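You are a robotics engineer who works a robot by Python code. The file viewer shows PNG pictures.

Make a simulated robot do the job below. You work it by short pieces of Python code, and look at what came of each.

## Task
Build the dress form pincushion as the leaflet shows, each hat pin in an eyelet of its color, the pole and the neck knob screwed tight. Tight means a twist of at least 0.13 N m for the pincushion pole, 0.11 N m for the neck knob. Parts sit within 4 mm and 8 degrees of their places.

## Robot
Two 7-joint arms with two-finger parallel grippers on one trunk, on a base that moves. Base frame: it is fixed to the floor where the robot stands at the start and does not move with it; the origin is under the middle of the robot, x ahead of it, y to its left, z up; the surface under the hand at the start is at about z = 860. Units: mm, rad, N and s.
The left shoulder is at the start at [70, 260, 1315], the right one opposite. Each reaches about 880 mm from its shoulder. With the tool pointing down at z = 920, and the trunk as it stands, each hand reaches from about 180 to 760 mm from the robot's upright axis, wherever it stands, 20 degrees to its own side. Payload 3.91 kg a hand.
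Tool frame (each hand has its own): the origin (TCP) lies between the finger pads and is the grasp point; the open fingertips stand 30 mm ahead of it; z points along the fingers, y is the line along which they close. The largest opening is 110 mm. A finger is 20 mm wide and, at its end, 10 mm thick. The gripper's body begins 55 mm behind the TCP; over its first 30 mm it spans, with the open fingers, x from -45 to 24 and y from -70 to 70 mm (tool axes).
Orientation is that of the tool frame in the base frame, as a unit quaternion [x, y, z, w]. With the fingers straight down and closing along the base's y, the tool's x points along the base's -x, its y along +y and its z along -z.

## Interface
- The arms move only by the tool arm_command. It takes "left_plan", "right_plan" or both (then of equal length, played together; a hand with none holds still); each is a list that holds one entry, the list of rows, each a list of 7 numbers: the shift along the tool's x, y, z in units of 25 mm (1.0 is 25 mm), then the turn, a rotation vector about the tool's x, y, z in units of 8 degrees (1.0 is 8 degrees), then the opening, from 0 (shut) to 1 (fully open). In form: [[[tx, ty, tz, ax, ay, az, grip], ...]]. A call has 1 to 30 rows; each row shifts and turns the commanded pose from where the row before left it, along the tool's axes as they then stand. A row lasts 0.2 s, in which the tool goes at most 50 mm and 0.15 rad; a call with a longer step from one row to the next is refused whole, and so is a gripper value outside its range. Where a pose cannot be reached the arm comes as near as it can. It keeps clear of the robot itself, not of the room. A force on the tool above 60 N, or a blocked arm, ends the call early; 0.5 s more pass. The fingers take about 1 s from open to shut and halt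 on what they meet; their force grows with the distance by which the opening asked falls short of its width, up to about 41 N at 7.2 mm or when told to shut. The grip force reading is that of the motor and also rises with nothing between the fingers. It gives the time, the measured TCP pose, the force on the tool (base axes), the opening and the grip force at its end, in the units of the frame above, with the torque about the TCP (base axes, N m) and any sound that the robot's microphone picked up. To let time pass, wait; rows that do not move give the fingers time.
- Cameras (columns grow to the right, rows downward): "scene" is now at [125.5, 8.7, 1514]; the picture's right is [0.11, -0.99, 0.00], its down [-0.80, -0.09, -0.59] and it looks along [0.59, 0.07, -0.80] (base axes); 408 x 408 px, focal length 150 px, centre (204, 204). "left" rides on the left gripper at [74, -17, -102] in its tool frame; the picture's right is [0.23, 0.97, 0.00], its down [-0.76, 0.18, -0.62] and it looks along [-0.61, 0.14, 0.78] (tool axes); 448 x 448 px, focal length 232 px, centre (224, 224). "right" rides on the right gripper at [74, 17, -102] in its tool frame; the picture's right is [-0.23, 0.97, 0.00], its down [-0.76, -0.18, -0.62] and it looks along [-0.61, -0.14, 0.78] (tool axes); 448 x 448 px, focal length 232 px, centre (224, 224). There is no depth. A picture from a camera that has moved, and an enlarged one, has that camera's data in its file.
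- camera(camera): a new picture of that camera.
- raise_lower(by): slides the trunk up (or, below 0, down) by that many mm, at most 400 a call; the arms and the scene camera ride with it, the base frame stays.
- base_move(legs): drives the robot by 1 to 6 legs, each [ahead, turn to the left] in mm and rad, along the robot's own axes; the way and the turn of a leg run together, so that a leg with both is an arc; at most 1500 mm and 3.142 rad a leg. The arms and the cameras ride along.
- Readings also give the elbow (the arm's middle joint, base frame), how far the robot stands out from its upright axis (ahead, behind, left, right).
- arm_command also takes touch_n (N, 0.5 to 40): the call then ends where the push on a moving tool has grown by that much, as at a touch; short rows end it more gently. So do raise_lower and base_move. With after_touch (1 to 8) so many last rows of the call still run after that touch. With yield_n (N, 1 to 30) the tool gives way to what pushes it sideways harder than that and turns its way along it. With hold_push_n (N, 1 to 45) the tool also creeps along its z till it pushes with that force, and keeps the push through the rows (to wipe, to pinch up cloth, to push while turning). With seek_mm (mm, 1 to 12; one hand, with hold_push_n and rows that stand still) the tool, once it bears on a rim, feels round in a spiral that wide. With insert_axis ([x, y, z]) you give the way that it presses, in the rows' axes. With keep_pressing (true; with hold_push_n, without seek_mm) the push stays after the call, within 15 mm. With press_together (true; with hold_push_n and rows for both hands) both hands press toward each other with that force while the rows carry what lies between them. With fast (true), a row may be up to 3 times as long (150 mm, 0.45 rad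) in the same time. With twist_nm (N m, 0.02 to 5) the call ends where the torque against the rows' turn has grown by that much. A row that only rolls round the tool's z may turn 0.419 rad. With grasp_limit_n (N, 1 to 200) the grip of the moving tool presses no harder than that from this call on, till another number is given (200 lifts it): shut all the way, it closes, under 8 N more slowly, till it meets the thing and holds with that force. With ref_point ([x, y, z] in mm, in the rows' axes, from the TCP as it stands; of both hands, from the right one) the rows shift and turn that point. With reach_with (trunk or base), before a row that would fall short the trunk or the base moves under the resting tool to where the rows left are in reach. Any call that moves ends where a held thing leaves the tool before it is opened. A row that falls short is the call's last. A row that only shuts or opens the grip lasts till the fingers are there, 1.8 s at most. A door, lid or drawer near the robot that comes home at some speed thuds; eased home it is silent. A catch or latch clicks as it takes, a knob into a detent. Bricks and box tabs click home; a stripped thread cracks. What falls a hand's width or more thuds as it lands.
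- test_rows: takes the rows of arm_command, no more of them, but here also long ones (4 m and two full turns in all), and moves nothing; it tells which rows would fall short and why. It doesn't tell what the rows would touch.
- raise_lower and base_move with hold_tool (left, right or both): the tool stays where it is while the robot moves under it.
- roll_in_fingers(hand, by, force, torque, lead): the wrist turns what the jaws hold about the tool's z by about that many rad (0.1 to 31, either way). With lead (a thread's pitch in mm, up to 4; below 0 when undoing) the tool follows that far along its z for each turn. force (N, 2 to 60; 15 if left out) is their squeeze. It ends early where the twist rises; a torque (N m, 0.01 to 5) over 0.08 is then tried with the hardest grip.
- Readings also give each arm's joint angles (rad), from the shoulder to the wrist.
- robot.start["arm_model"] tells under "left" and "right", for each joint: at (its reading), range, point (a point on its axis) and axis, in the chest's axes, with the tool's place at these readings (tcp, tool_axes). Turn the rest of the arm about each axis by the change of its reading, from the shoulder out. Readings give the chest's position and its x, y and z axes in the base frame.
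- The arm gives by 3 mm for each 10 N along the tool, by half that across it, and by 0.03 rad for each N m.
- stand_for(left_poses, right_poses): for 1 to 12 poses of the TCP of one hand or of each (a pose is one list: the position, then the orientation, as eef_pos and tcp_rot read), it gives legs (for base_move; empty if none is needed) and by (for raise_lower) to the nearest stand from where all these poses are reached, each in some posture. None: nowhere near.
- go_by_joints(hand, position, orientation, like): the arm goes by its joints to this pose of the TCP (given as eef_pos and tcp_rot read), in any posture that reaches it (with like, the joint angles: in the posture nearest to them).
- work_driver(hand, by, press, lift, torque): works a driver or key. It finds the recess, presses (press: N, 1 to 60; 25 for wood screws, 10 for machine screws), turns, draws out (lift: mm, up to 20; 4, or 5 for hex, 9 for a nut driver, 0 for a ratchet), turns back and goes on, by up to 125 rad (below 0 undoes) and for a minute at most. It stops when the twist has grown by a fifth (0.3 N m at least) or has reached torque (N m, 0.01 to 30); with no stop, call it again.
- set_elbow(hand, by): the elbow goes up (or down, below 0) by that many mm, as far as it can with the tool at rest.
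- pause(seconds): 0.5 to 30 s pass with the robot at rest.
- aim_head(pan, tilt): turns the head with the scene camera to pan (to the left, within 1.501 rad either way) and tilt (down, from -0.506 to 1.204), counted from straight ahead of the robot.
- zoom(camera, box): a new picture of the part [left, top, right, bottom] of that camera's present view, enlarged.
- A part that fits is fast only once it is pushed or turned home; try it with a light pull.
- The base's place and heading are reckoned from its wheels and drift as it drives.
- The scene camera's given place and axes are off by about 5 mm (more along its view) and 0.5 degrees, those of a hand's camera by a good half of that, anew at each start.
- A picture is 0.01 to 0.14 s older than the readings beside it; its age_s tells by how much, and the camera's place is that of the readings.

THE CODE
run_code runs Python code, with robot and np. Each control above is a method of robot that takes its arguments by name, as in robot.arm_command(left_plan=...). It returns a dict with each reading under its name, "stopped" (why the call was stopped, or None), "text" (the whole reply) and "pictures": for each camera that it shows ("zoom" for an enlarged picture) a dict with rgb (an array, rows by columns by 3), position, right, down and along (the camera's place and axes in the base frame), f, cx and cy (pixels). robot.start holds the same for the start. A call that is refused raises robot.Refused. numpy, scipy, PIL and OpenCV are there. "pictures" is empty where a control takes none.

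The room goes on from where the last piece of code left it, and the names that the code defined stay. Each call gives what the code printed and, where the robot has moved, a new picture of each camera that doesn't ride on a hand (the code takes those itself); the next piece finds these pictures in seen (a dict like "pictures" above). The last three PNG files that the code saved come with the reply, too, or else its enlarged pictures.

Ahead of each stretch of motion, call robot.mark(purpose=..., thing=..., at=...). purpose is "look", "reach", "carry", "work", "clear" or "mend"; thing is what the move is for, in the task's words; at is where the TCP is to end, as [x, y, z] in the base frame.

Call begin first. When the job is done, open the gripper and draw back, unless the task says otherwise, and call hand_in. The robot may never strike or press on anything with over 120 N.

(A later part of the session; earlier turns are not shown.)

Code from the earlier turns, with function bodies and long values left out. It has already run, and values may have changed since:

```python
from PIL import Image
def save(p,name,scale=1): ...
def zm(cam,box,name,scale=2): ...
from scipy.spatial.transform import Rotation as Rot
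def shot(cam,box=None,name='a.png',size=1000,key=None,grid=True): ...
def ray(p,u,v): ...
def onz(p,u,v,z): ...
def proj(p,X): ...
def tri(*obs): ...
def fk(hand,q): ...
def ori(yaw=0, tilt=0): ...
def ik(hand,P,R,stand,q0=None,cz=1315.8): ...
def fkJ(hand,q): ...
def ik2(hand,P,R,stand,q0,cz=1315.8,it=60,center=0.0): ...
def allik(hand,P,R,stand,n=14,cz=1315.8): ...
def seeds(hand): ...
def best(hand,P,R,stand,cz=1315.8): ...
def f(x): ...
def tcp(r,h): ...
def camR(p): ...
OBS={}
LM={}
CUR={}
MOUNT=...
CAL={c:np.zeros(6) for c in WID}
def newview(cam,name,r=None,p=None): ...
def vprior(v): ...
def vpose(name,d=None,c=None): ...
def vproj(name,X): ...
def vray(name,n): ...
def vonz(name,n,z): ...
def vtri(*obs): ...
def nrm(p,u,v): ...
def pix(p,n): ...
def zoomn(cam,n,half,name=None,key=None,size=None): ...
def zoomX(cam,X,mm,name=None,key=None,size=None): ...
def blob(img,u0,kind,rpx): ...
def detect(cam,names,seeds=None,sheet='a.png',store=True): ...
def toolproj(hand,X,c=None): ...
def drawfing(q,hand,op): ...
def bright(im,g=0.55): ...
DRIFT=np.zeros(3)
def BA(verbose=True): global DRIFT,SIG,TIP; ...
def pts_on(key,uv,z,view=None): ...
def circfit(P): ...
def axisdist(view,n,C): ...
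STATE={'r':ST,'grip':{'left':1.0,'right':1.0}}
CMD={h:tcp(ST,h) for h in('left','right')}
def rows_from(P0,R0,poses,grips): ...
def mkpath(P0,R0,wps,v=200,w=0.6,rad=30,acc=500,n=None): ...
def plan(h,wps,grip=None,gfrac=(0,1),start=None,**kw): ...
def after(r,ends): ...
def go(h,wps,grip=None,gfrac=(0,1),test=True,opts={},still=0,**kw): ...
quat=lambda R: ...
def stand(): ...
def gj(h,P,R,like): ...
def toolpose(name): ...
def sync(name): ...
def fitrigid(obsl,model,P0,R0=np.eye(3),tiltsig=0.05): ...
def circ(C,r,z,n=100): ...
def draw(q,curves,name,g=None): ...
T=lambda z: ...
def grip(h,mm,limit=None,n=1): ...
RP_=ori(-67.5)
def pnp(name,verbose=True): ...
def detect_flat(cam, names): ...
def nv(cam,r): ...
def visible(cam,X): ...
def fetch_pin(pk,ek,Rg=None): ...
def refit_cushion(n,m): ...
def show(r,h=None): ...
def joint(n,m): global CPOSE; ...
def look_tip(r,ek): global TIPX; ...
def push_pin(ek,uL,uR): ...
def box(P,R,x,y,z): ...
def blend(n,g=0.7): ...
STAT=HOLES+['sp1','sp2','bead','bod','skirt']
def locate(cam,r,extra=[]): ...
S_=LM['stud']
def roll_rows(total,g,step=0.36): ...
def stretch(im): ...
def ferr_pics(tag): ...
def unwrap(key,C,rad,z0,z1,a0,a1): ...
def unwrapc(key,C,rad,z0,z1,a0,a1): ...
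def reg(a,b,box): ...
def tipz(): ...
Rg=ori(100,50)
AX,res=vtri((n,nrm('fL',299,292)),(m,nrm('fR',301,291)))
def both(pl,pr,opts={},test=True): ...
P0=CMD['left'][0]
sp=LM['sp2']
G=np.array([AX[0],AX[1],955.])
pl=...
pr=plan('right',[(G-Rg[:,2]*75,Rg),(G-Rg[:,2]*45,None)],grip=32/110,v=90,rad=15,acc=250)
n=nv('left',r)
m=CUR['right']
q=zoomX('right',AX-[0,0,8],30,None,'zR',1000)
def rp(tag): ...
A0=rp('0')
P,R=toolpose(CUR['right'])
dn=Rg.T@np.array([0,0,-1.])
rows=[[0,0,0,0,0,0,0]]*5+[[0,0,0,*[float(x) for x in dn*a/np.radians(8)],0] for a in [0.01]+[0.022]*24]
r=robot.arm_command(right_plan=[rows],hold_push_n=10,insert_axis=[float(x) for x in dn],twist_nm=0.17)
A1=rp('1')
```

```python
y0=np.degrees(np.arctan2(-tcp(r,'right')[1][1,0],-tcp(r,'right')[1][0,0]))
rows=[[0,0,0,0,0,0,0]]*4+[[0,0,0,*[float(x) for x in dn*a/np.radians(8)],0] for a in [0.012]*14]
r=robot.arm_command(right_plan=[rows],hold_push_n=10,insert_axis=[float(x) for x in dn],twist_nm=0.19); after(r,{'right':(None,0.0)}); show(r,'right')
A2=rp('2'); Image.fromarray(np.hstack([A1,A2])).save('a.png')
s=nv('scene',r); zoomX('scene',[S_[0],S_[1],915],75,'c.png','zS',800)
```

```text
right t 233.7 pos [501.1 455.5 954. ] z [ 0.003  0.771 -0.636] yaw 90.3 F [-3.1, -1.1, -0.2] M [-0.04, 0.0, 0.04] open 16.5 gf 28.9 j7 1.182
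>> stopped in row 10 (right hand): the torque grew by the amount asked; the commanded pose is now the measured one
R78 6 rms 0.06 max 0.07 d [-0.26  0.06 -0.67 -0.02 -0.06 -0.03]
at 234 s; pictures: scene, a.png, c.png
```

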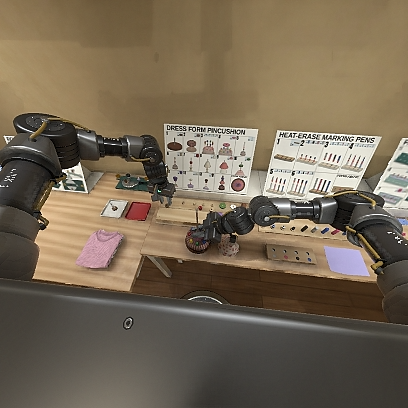

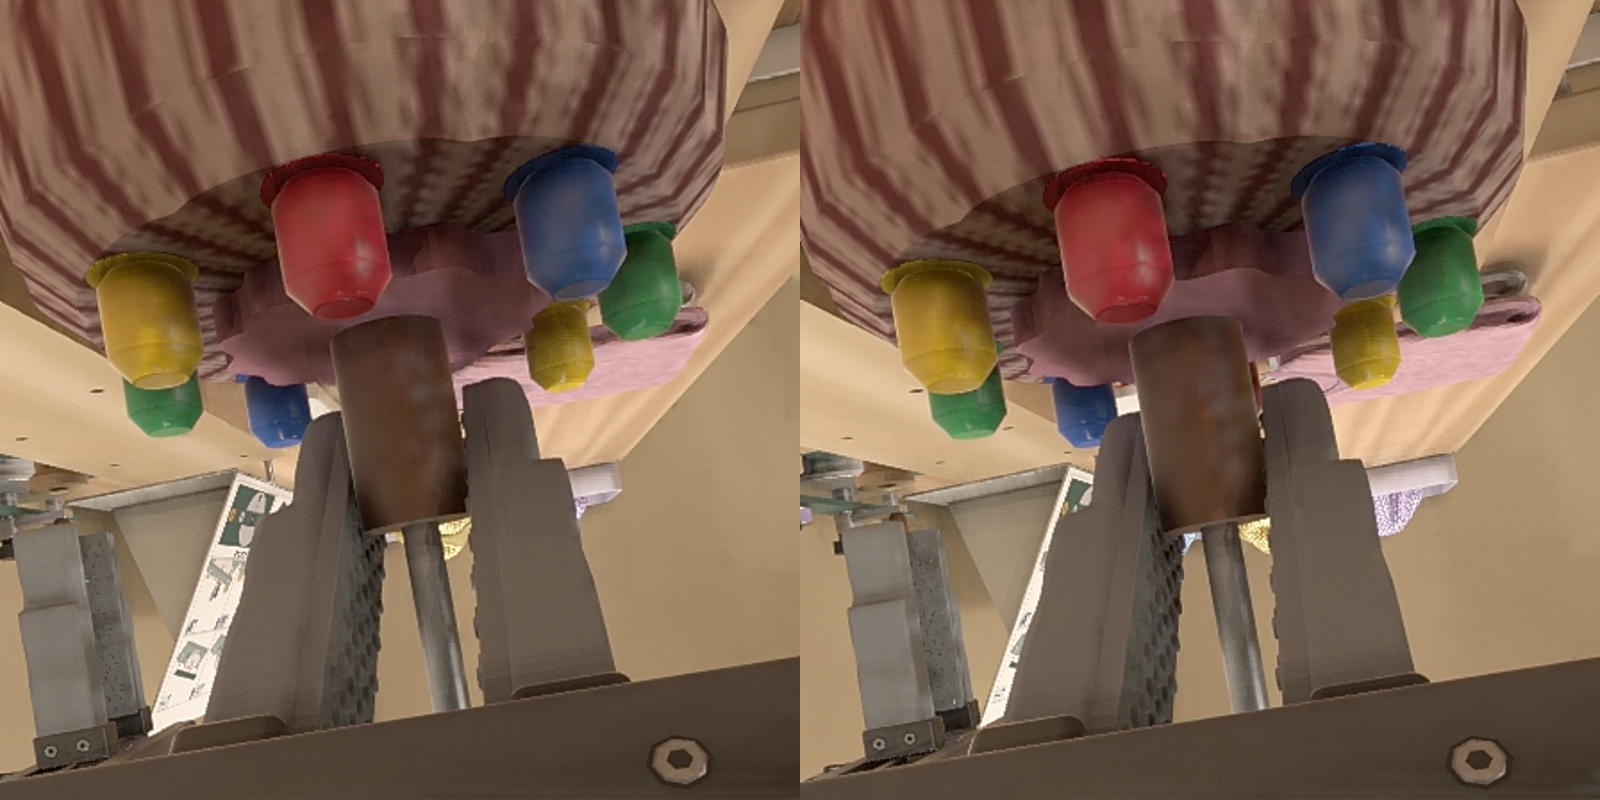

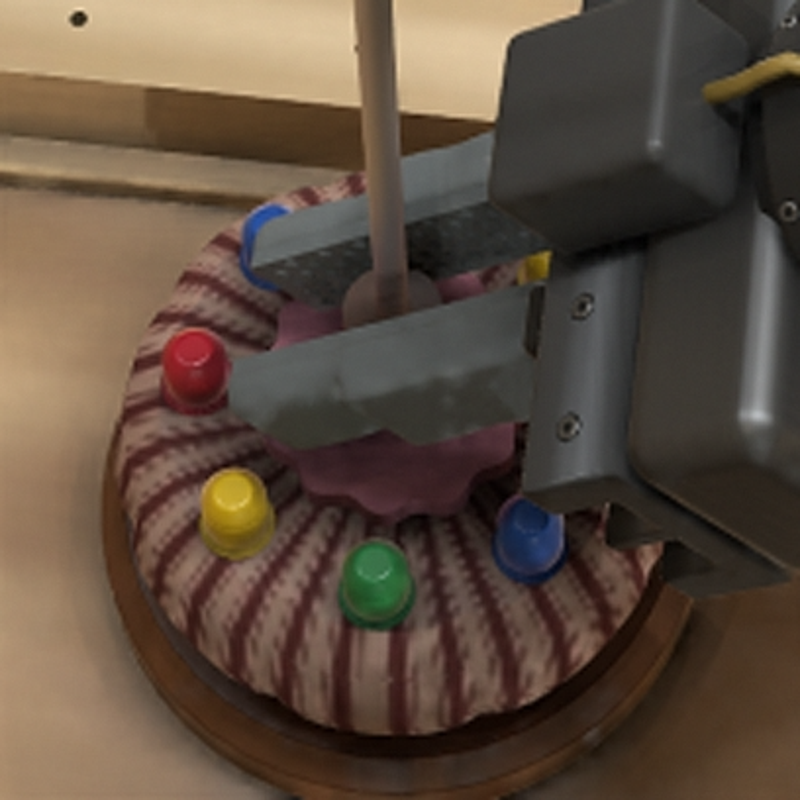

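```python
s=CUR['scene']; detect('scene',['sp2','hpG2','hpR2','hpB2','hpY2','hpG1'],sheet=None); pnp(s)
q=zoomX('scene',[490,-335,900],110,'a.png','zP',900)
n=locate('left',r); P,R=toolpose(n); print('left',P,R[:,2],'spool in tool',R.T@(LM['sp2']-P))
q=zoomX('left',LM['sp2']-[0,0,10],30,None,'zL',900); draw(q,[circ(LM['sp2'],11,LM['sp2'][2]),circ(LM['sp2'],11,866)],'b.png',0.6)
```

```text
S79 1 rms 0.00 max 0.00 d [ 0.05 -0.04  0.01  0.03  0.04  0.01]
L80 7 rms 0.05 max 0.08 d [-0.85  0.31  0.44 -0.06 -0.04 -0.03]
left [655.483 636.85  945.728] [ 0.001  0.002 -1.   ] spool in tool [-0.695  0.865 47.799]
at 234 s; pictures: a.png, b.png
```

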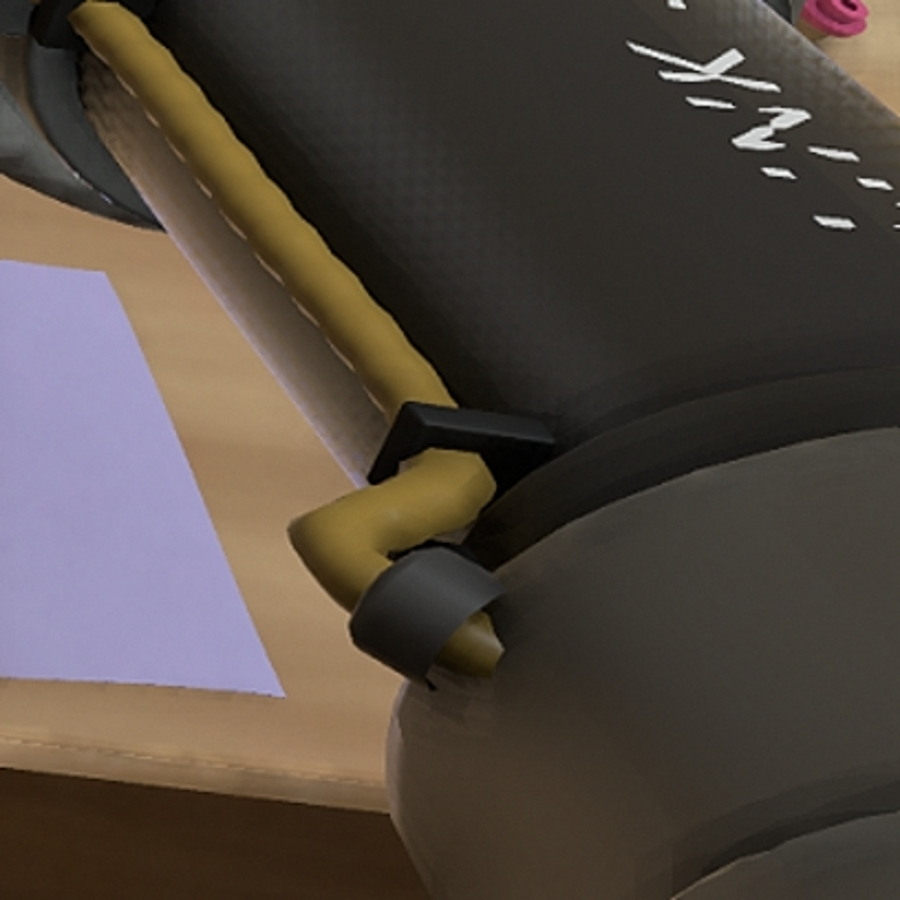

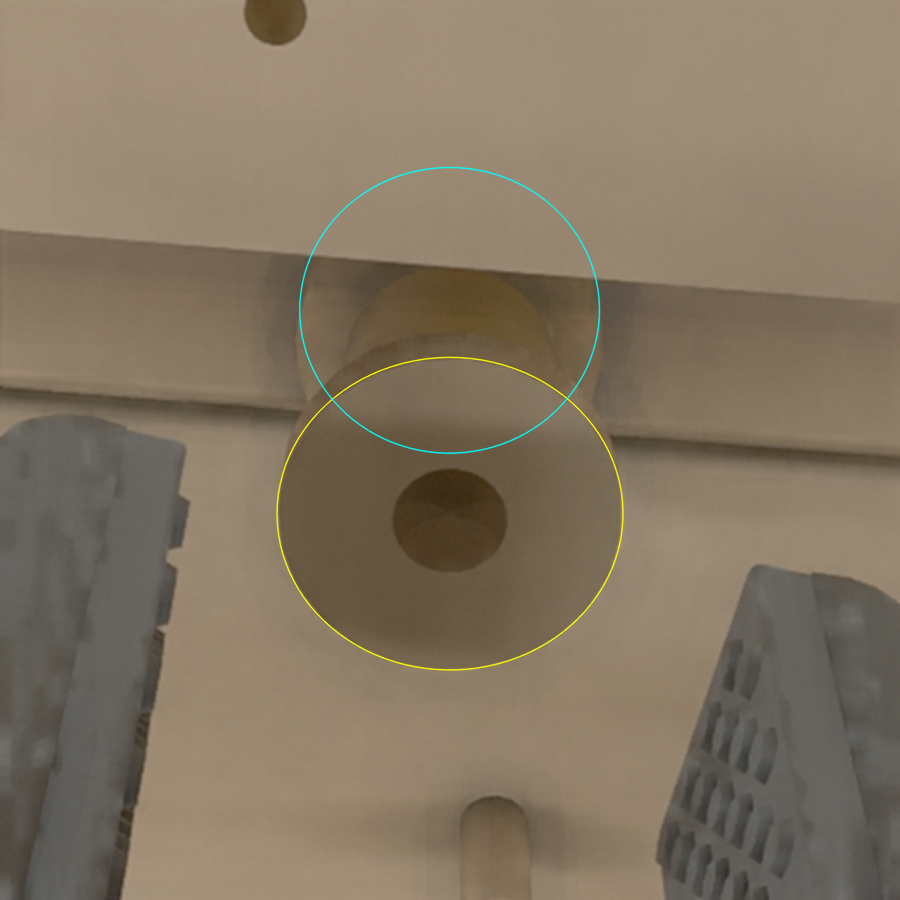

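```python
def old2new(Y): return (np.array(Y)-[500+DRIFT[0],500+DRIFT[1],0])@Rot.from_euler('z',DRIFT[2]*.01).as_matrix().T+[500,500,0]
PE=old2new(vonz('S0',nrm('Sf',876,674),920)); print('petticoat approx',PE)
robot.mark(purpose='clear',thing='pincushion pole, right hand lets go',at=[501,400,1000])
r=grip('right',30,limit=200); CMD['right']=tcp(r,'right'); P0,R0=CMD['right']
CMD['left']=toolpose(CUR['left']); sp=LM['sp2']
pl=plan('left',[([sp[0],sp[1],935],ori(-8)),([sp[0],sp[1],921],None)],v=50,rad=4,acc=200)
RR_=ori(67.5)
pr=plan('right',[(P0-R0[:,2]*85,None),([520,150,1040],ori(80,25)),([PE[0],PE[1],1040],RR_),([PE[0],PE[1],985],None)],grip=60/110,gfrac=(0.3,1),v=220,w=0.65,rad=25,acc=400)
print(len(pl[0]),len(pr[0]))
robot.mark(purpose='reach',thing='first spool (left hand), underskirt (right hand)',at=[float(sp[0]),float(sp[1]),921])
r=both(pl,pr)
n=locate('left',r); P,R=toolpose(n); off=R.T@(sp-P); print('spool in tool',off)
m=nv('right',r); shot('right',None,'a.png',key='z',size=1000)
s=nv('scene',r); zoomX('scene',[AX[0],AX[1],1040],90,'c.png','zS',1000)
```

```text
petticoat approx [ 499.594 -347.052  920.   ]
right t 234.9 pos [500.9 456.1 953.4] z [ 0.004  0.771 -0.636] yaw 90.0 F [0.3, -0.3, -0.4] M [-0.02, -0.02, 0.03] open 29.8 gf 0.1 j7 1.178
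4 23
left t 240.5 pos [656.7 637.2 920.3] z [ 0.  0. -1.] yaw -8.3 F [-1.0, -0.1, 0.2] M [0.0, 0.0, -0.02] open 30.8 gf 0.1 j7 2.466
right t 240.5 pos [ 499.6 -347.7  984. ] z [-0.001  0.002 -1.   ] yaw 67.2 F [0.8, 0.0, -0.9] M [0.01, -0.01, 0.01] open 59.9 gf 0.1 j7 0.093
L81 5 rms 0.11 max 0.18 d [-0.18 -0.33 -0.13 -0.01  0.01  0.01]
spool in tool [ 0.147  0.02  22.792]
at 241 s; pictures: scene, a.png, c.png
```

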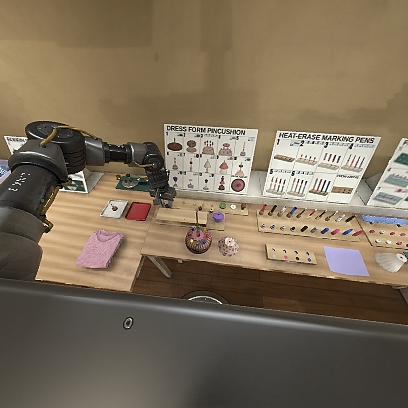

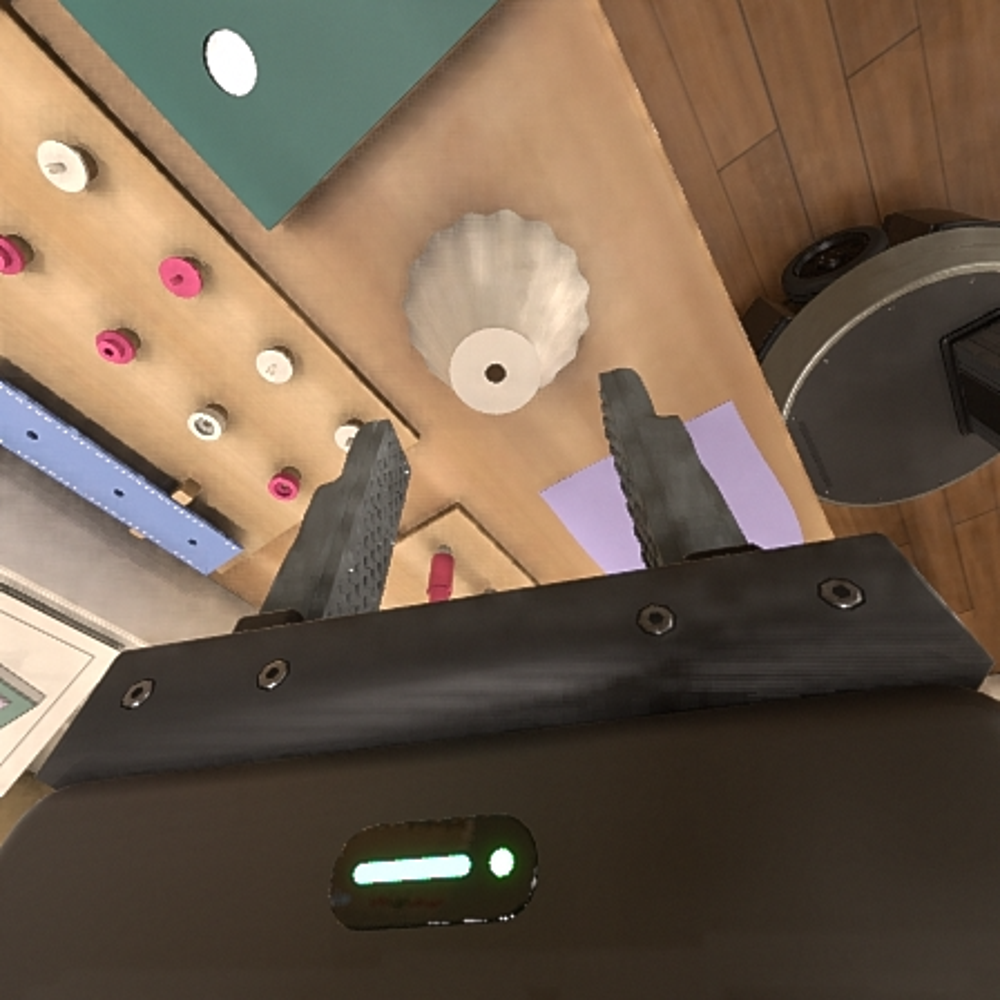

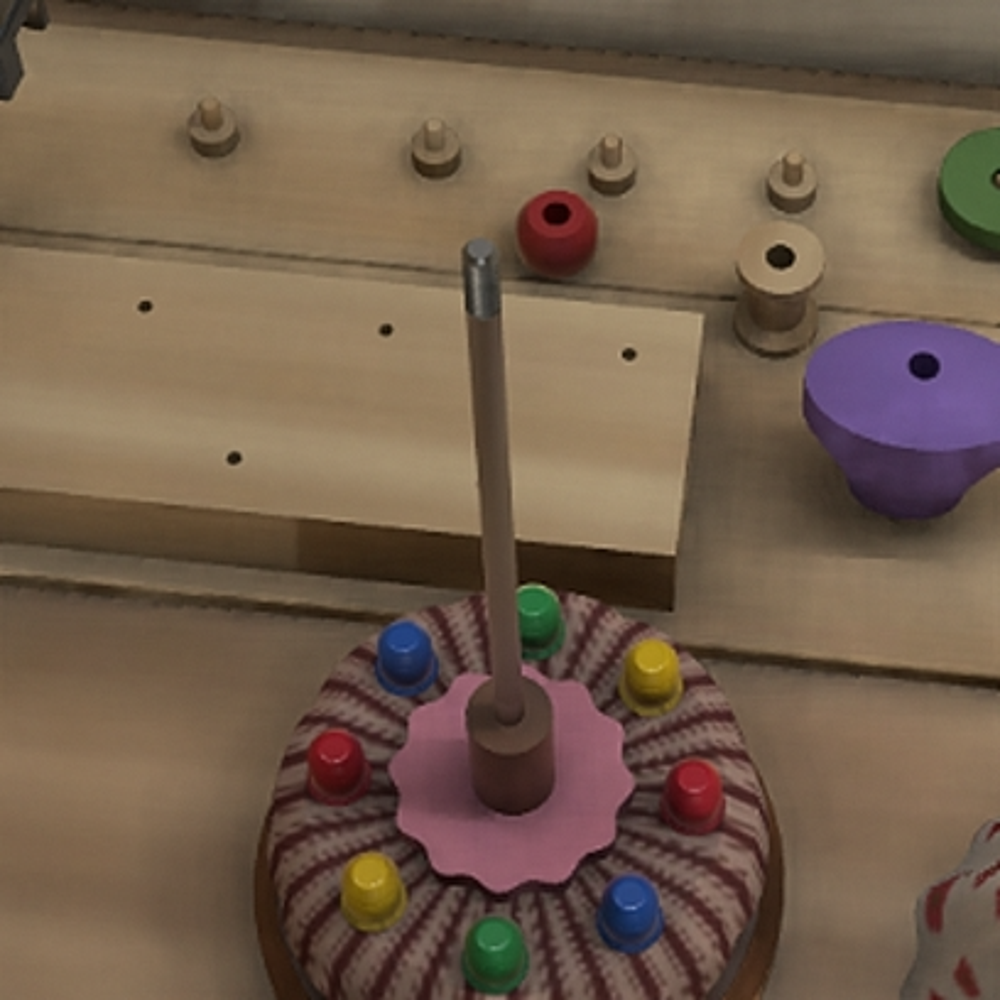

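```python
s=CUR['scene']
for k,u in {'hpB2':(145.5,306),'hpY1':(386,330),'hpB1':(629,354),'hpG1':(234.5,458),'sp1':(780,257),'bod':(924,366),'bead':(556.5,213)}.items(): OBS[s][k]=nrm('zS',*u)
pnp(s); print('tip',vonz(s,nrm('zS',479,251),1119),'ferrule',vonz(s,nrm('zS',509,713),952))
PTIP=np.array([500.8,455.9,1119.0])
HELD={}
def measure_held(h,rad=3.65,zt=None,tag='hd'):
    # top bore of the held part in the tool frame, its distance ahead of the TCP being known
    n=CUR[h]; q=zoomn(h,toolproj(h,[0,0,zt]),36,None,tag); t,Rm=MOUNT[h]; c=CAL[h]; o=t+Rm@c[:3]; Rc=Rm@Rot.from_rotvec(c[3:]).as_matrix()
    dep=((np.array([0,0,zt])-o)@Rc)[2]; b=blob(q['rgb'],pix(q,toolproj(h,[0,0,zt])),'hole',rad*q['f']/dep)
    d=Rc@np.r_[nrm(q,*b[0]),1]; X=o+d*(zt-o[2])/d[2]; print('held bore in tool',X,'size',round(b[1],2),round(b[2],2)); return X
zt=off[2]; r=grip('left',0,limit=18); assert 18<r['left_opening']<23
n=nv('left',r); X0=measure_held('left',zt=zt)
robot.mark(purpose='carry',thing='first spool onto the pole',at=[501,456,1068])
P0=CMD['left'][0]; zh=PTIP[2]+10+32+zt
r=go('left',[([P0[0],P0[1],985],None),([P0[0]-60,P0[1]-70,zh+18],ori(-50)),([PTIP[0],PTIP[1],zh+18],RP_),([PTIP[0],PTIP[1],zh],None)],v=200,rad=20,acc=400)
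STAT.remove('sp2'); n=locate('left',r); X1=measure_held('left',zt=zt); P,R=toolpose(n); print('tool',P,R[:,2],P-CMD['left'][0]); T_=P+R@X1; print('bore top',T_,'tip',PTIP)
q=zoomX('left',PTIP+[0,0,5],45,None,'zL',1000); draw(q,[circ(T_,11,T_[2]),circ(T_,11,T_[2]-32),circ(PTIP,3,1103),circ(PTIP,9,952)],'a.png',0.7)
s=nv('scene',r); zoomX('scene',PTIP+[0,0,10],50,'b.png','zS',800)
```

```text
S83 7 rms 0.12 max 0.21 d [ 0.04 -0.01 -0.57 -0.    0.1  -0.09]
tip [ 500.882  456.127 1119.   ] ferrule [501.521 456.164 952.   ]
left t 241.7 pos [657.1 637.4 920.3] z [-0.002  0.002 -1.   ] yaw -8.3 F [0.2, -0.3, 0.4] M [-0.02, 0.01, -0.02] open 21.0 gf 16.0 j7 2.464
held bore in tool [ 1.028 -0.648 22.792] size 0.77 0.73
left t 245.1 pos [ 501.6  456.3 1183.1] z [-0.003 -0.005 -1.   ] yaw -67.4 F [-0.4, -0.4, 0.6] M [0.02, -0.03, -0.03] open 21.0 gf 15.4 j7 2.36
L85 9 rms 0.06 max 0.11 d [ 0.41 -0.21  0.21  0.17  0.07  0.1 ]
held bore in tool [ 0.201 -0.192 22.792] size 0.92 0.99
tool [ 501.542  456.831 1183.174] [-0.005 -0.002 -1.   ] [ 0.742  0.931 -0.618]
bore top [ 501.176  456.898 1160.383] tip [ 500.8  455.9 1119. ]
at 245 s; pictures: scene, a.png, b.png
```

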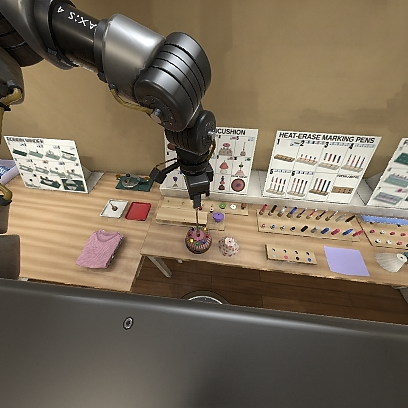

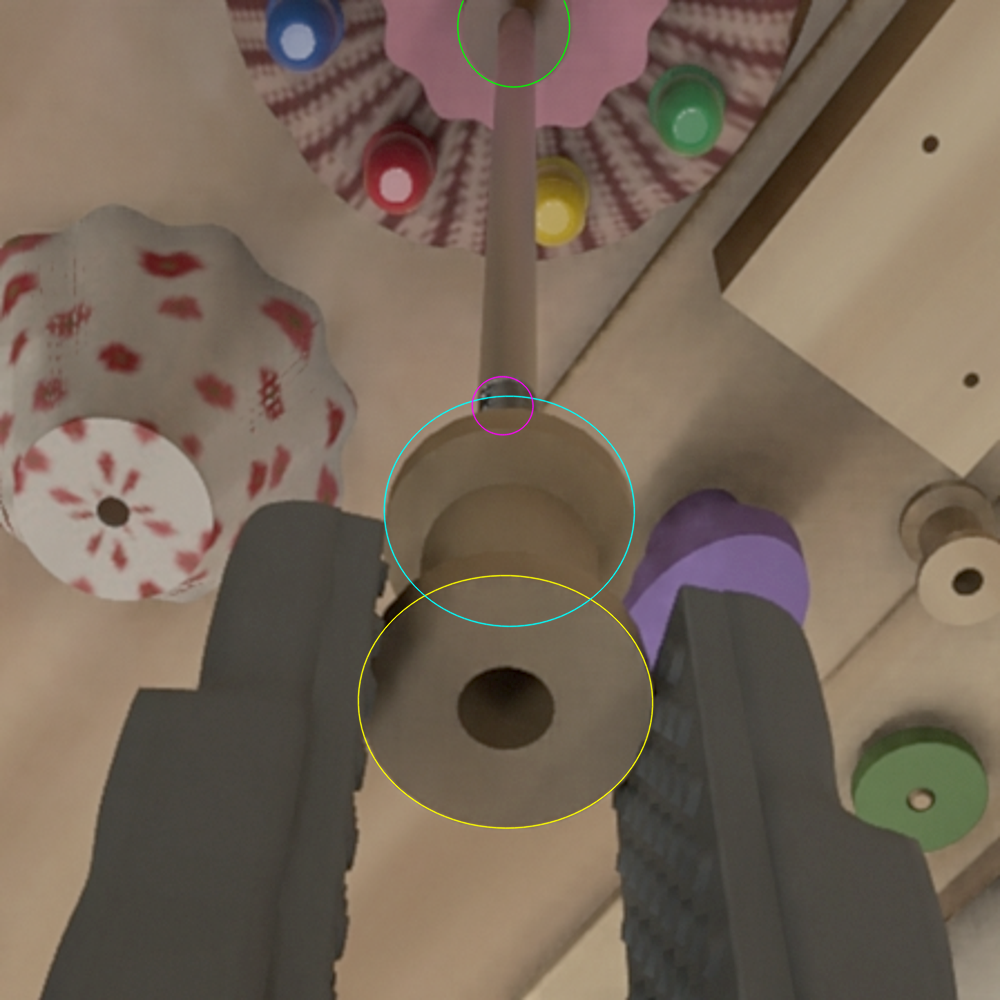

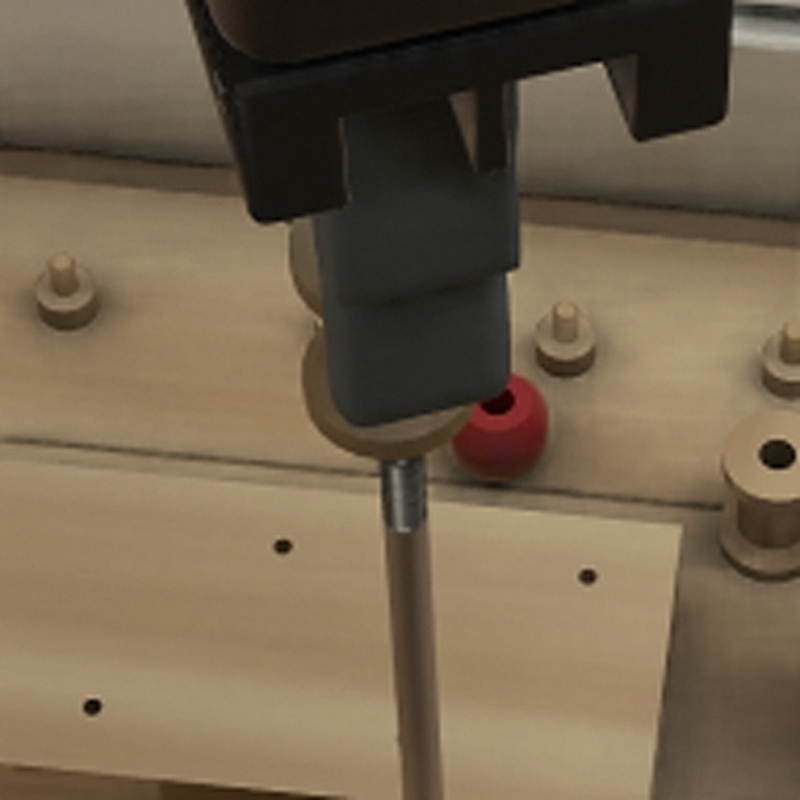

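```python
PTIP=np.array([501.3,456.1,1119.0])
def lower_on_pole(h,n,B,zend,touch=5,ztouch=None):
    Pa=toolpose(n)[0]; blend(n,0.8); d=PTIP-B; xy=Pa[:2]+d[:2]; print('shift',d)
    z1=max(zend,Pa[2]+d[2]-12)
    r=go(h,[(np.r_[xy,Pa[2]-3],None),(np.r_[xy,z1],None)],v=25,rad=1.5,opts=dict(touch_n=3))
    if r['stopped'] or z1==zend: return r
    return go(h,[(np.r_[xy,zend],None)],v=25,opts=dict(touch_n=touch)) if z1-zend<40 else go(h,[(np.r_[xy,zend],None)],v=60,acc=200)
B=T_+R[:,2]*30
r=lower_on_pole('left',n,B,1070)
n=locate('left',r); P,R=toolpose(n); print(P)
shot('left',[130,110,330,310],'a.png',key='z',size=800)
s=nv('scene',r); zoomX('scene',PTIP-[0,0,110],80,'b.png','zS',800)
```

```text
shift [  0.271  -0.74  -11.384]
left t 246.5 pos [ 502.4  454.9 1160. ] z [-0.003 -0.005 -1.   ] yaw -67.4 F [1.2, 0.3, 0.5] M [0.01, 0.02, -0.03] open 21.0 gf 15.5 j7 2.368
left t 248.6 pos [ 502.5  455.6 1069.1] z [-0.003 -0.005 -1.   ] yaw -67.4 F [0.1, 1.3, 0.3] M [0.03, 0.02, 0.0] open 21.0 gf 15.8 j7 2.365
L87 9 rms 0.06 max 0.09 d [-0.34  0.19 -0.76  0.14  0.04  0.05]
[ 501.756  455.309 1070.007]
at 249 s; pictures: scene, a.png, b.png
```

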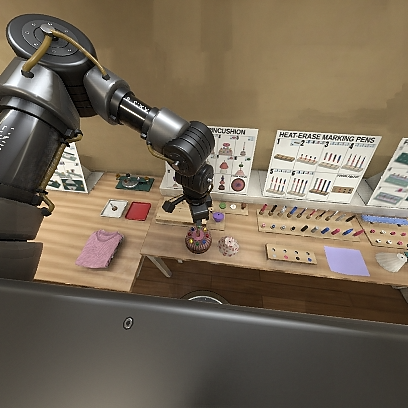

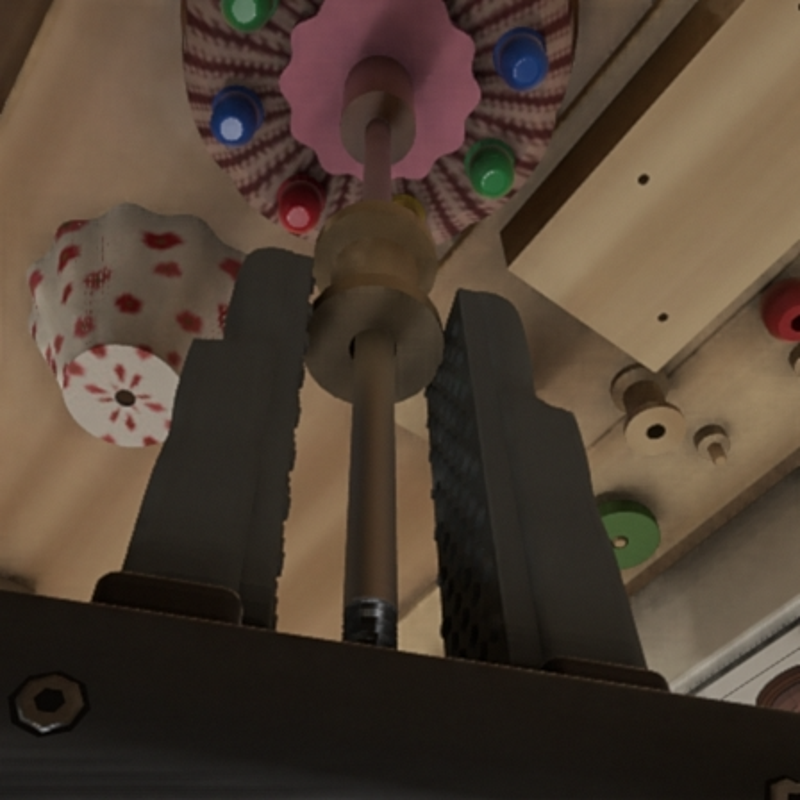

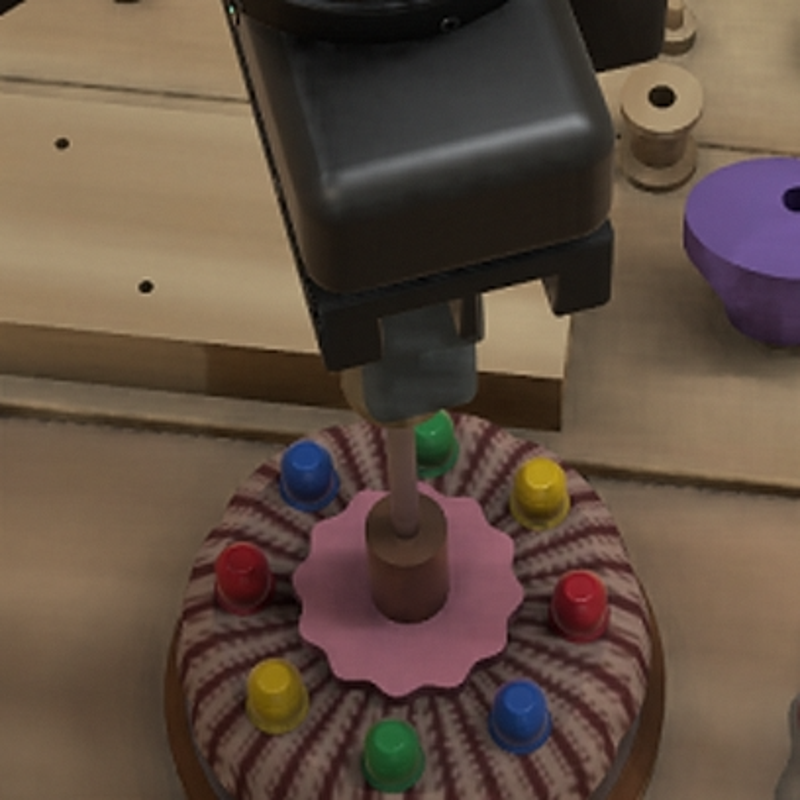

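```python
robot.mark(purpose='clear',thing='first spool',at=[501,456,1170])
r=grip('left',31); n=nv('left',r); zoomX('left',[501,456,975],45,'a.png','zL',700)
sp=LM['sp1']; P0=CMD['left'][0]
robot.mark(purpose='reach',thing='second spool',at=[float(sp[0]),float(sp[1]),921])
r=go('left',[([P0[0],P0[1],1178],None),([sp[0],sp[1],1165],ori(-25)),([sp[0],sp[1],945],None)],v=210,rad=25,acc=400)
n=locate('left',r); P,R=toolpose(n); print(P,'spool in tool',R.T@(sp-P))
shot('left',None,'b.png',key='z',size=900)
s=nv('scene',r); zoomX('scene',PTIP-[0,0,110],80,'c.png','zS',800)
```

```text
left t 249.2 pos [ 502.   453.6 1069.7] z [-0.002 -0.003 -1.   ] yaw -67.4 F [0.3, -0.1, 0.0] M [0.03, 0.04, -0.02] open 30.9 gf 0.0 j7 2.365
left t 253.1 pos [656.4 410.8 944.8] z [-0.002  0.002 -1.   ] yaw -25.1 F [-0.5, -0.6, -0.9] M [-0.01, -0.03, -0.06] open 30.9 gf 0.1 j7 2.515
L90 6 rms 0.05 max 0.09 d [-0.01  0.21 -0.98  0.01  0.06 -0.07]
[656.2   410.805 944.816] spool in tool [-1.28   1.021 46.759]
at 253 s; pictures: scene, a.png, b.png, c.png
```

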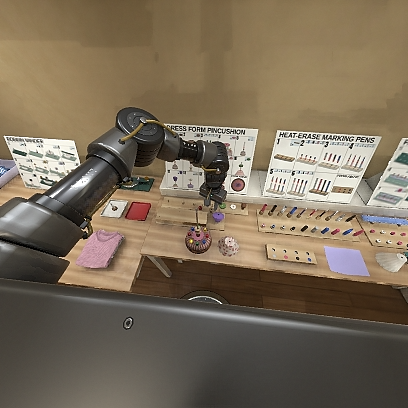

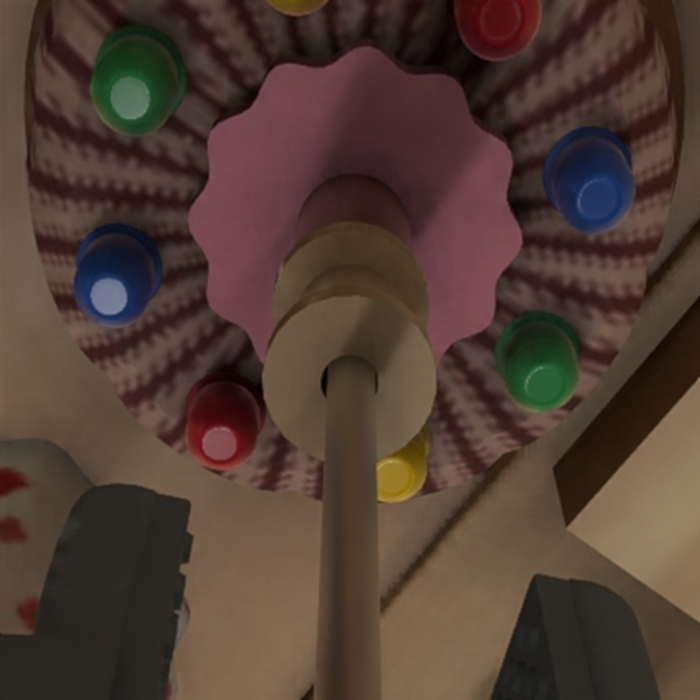

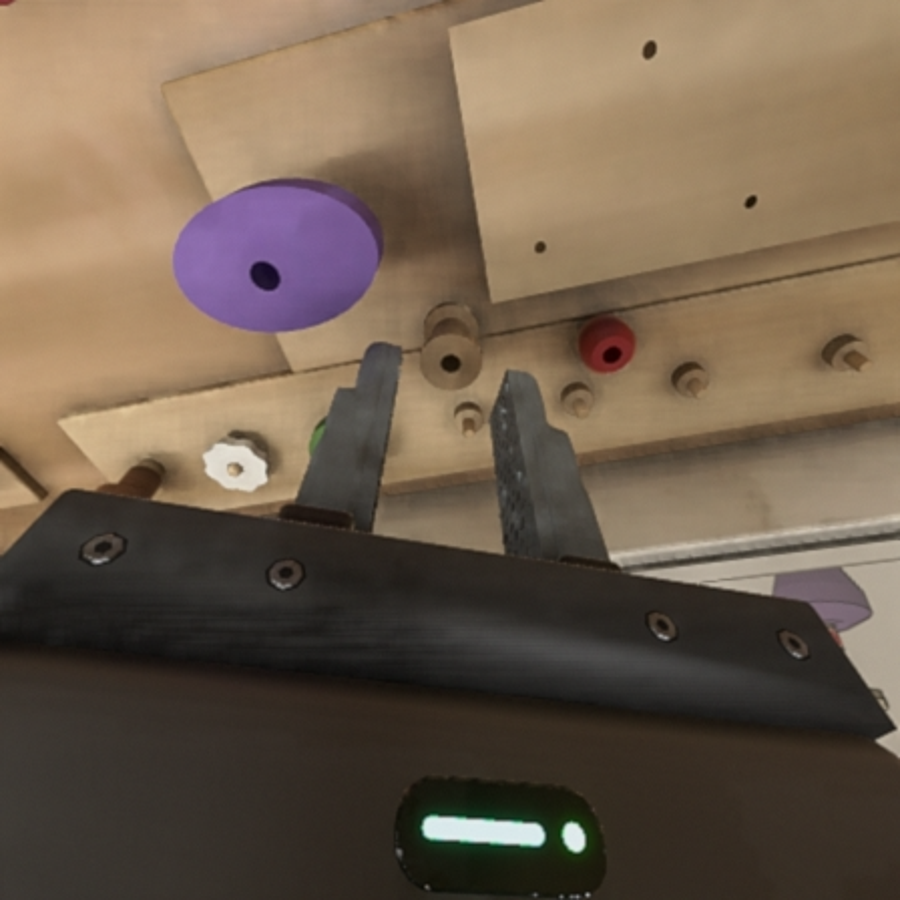

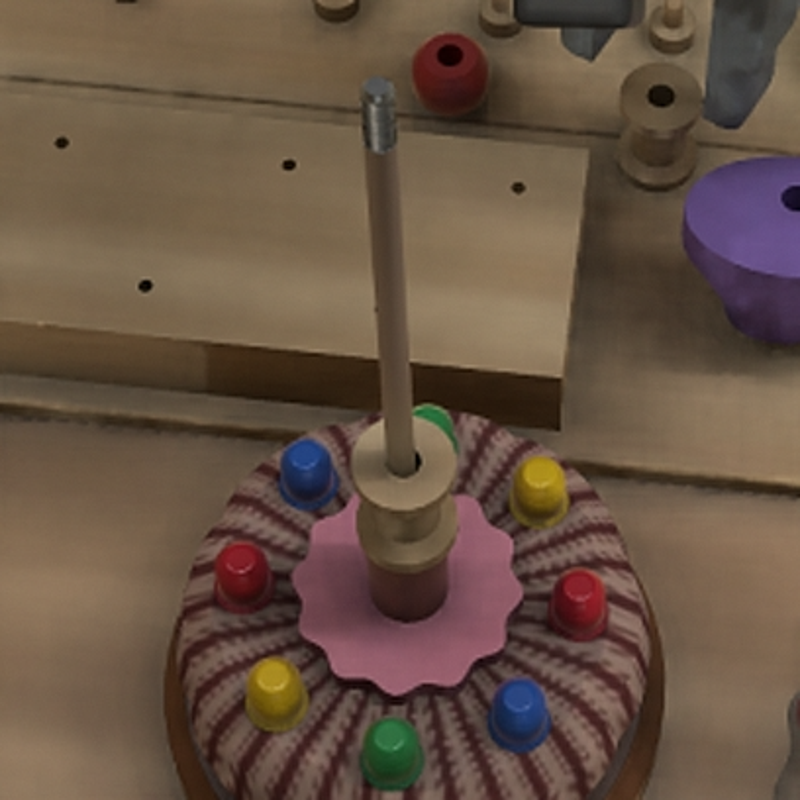

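```python
s=CUR['scene']
for k,u in {'hpB2':(62,142.5),'hpY1':(289.5,164.5),'hpB1':(518.5,188),'hpG1':(145.5,286),'sp1':(661,96),'bead':(450,55)}.items(): OBS[s][k]=nrm('zS',*u)
pnp(s); print('tip',vonz(s,nrm('zS',377,89),1119),'spool top',axisdist(s,nrm('zS',403,463),PTIP))
blend(n,0.8)
r=go('left',[([sp[0],sp[1],935],ori(-25)),([sp[0],sp[1],921],None)],v=50,rad=4,acc=200)
n=locate('left',r); P,R=toolpose(n); off=R.T@(sp-P); print('spool in tool',off); assert abs(off[1])<2
zt=off[2]; r=grip('left',0,limit=18); assert 18<r['left_opening']<23
STAT.remove('sp1')
robot.mark(purpose='carry',thing='second spool onto the pole',at=[501,456,1068])
P0=CMD['left'][0]; zh=PTIP[2]+10+30+zt
r=go('left',[([P0[0],P0[1],1010],None),([P0[0]-40,P0[1]+12,zh+18],ori(-55)),([PTIP[0],PTIP[1],zh+18],RP_),([PTIP[0],PTIP[1],zh],None)],v=200,rad=20,acc=400)
n=locate('left',r); X1=measure_held('left',zt=zt); P,R=toolpose(n); print('tool',P,R[:,2],P-CMD['left'][0]); T_=P+R@X1; print('bore top',T_,'tip',PTIP)
q=zoomX('left',PTIP+[0,0,5],45,None,'zL',1000); draw(q,[circ(T_,11,T_[2]),circ(T_,11,T_[2]-30),circ(PTIP,3,1103)],'a.png',0.7)
s=nv('scene',r); zoomX('scene',PTIP+[0,0,10],50,'b.png','zS',800)
```

```text
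S91 6 rms 0.11 max 0.19 d [ 0.13 -0.03 -0.48  0.01  0.08 -0.11]
tip [ 500.873  455.958 1119.   ] spool top (0.5, 981.8)
left t 254.2 pos [658.6 410.8 920.1] z [-0.002  0.    -1.   ] yaw -25.1 F [-0.5, 0.2, 0.1] M [0.0, 0.01, -0.03] open 30.9 gf 0.2 j7 2.487
L92 6 rms 0.04 max 0.07 d [-0.78 -0.31 -0.51  0.05 -0.03 -0.12]
spool in tool [ 0.617  0.843 23.194]
left t 255.6 pos [657.8 411.3 922.4] z [-0.002  0.002 -1.   ] yaw -25.1 F [0.2, 0.6, -0.3] M [-0.03, 0.02, 0.0] open 20.6 gf 16.3 j7 2.489
left t 258.8 pos [ 502.2  456.3 1183. ] z [-0.007  0.004 -1.   ] yaw -67.4 F [-0.1, -0.2, 0.8] M [-0.01, 0.01, 0.0] open 20.6 gf 16.1 j7 2.347
L93 8 rms 0.03 max 0.05 d [ 0.08 -0.1  -0.25  0.13  0.02  0.06]
held bore in tool [-0.373 -0.162 23.194] size 0.92 0.99
tool [ 502.79   455.632 1183.026] [-0.006  0.006 -1.   ] [ 1.49  -0.468  0.832]
bore top [ 502.64   455.365 1159.831] tip [ 501.3  456.1 1119. ]
at 259 s; pictures: scene, a.png, b.png
```

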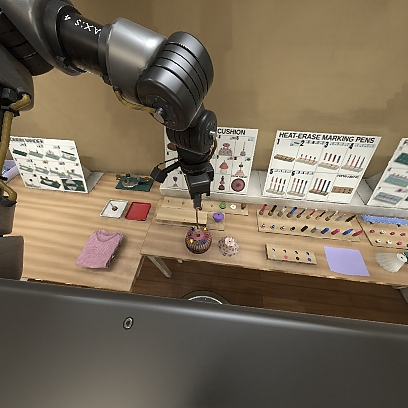

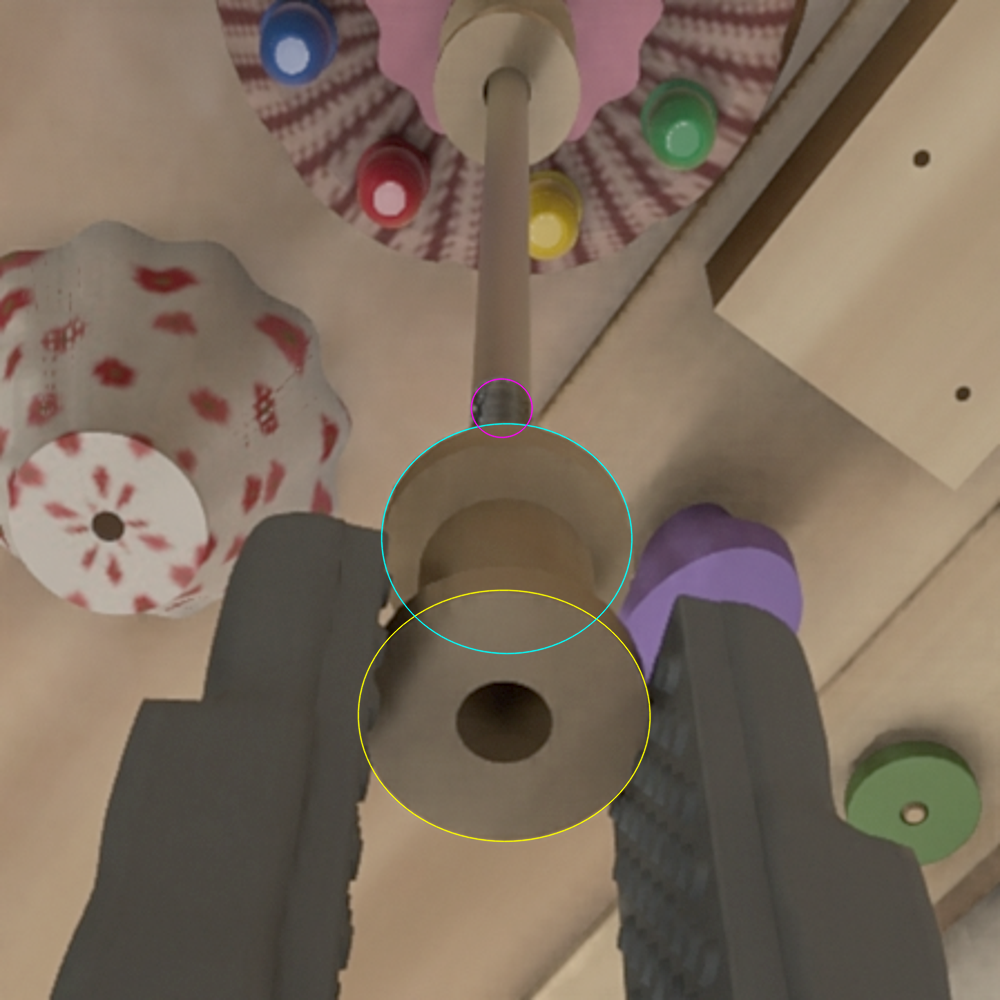

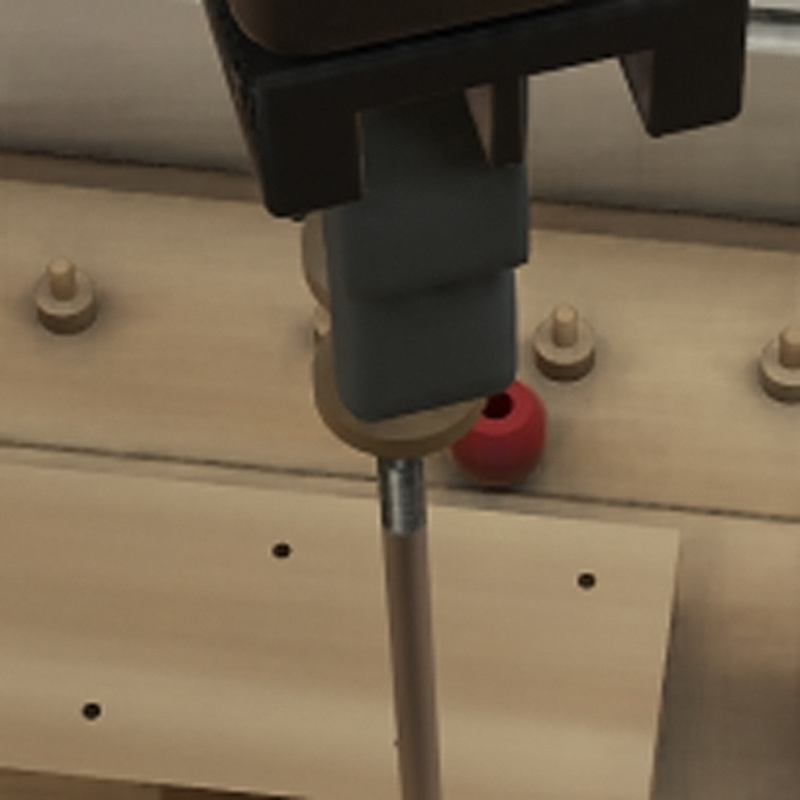

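```python
B=T_+R[:,2]*30
r=lower_on_pole('left',n,B,1070)
assert not r['stopped']
robot.mark(purpose='clear',thing='second spool',at=[501,456,1170])
r=grip('left',31); n=nv('left',r); zoomX('left',[501,456,1000],45,'a.png','zL',700)
bd=LM['bead']; P0=CMD['left'][0]
robot.mark(purpose='reach',thing='red bead',at=[float(bd[0]),float(bd[1]),902])
r=go('left',[([P0[0],P0[1],1178],None),([bd[0],bd[1],1160],ori(-14)),([bd[0],bd[1],930],None)],v=210,rad=25,acc=400)
n=locate('left',r); P,R=toolpose(n); print(P,'bead in tool',R.T@(bd-P))
q=zoomX('left',bd-[0,0,8],45,None,'zL',1000); draw(q,[circ(bd,10,bd[2]-8),circ(bd,7,bd[2])],'b.png',0.7)
s=nv('scene',r); zoomX('scene',PTIP-[0,0,110],80,'c.png','zS',800)
```

```text
shift [ -1.155   0.554 -10.832]
left t 260.3 pos [ 502.2  456.1 1161.3] z [-0.005  0.003 -1.   ] yaw -67.4 F [-0.9, 0.4, -0.2] M [0.02, -0.01, -0.01] open 20.5 gf 16.0 j7 2.367
left t 262.7 pos [ 501.7  455.7 1069.3] z [-0.005  0.003 -1.   ] yaw -67.4 F [0.2, 0.7, 0.3] M [0.01, 0.01, 0.01] open 20.6 gf 15.5 j7 2.358
left t 263.5 pos [ 501.6  455.6 1069.4] z [-0.007  0.007 -1.   ] yaw -67.4 F [-0.8, -0.2, 0.3] M [-0.02, -0.01, 0.0] open 30.7 gf 0.1 j7 2.36
left t 267.8 pos [672.  470.1 929.1] z [-0.006  0.001 -1.   ] yaw -14.1 F [-0.9, 0.2, 0.2] M [-0.01, -0.03, 0.0] open 30.7 gf 0.0 j7 2.608
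L96 6 rms 0.03 max 0.04 d [-0.38 -0.51 -0.47  0.07 -0.02 -0.02]
[671.812 469.895 929.29 ] bead in tool [-1.241 -0.26  43.334]
at 268 s; pictures: scene, a.png, b.png, c.png
```

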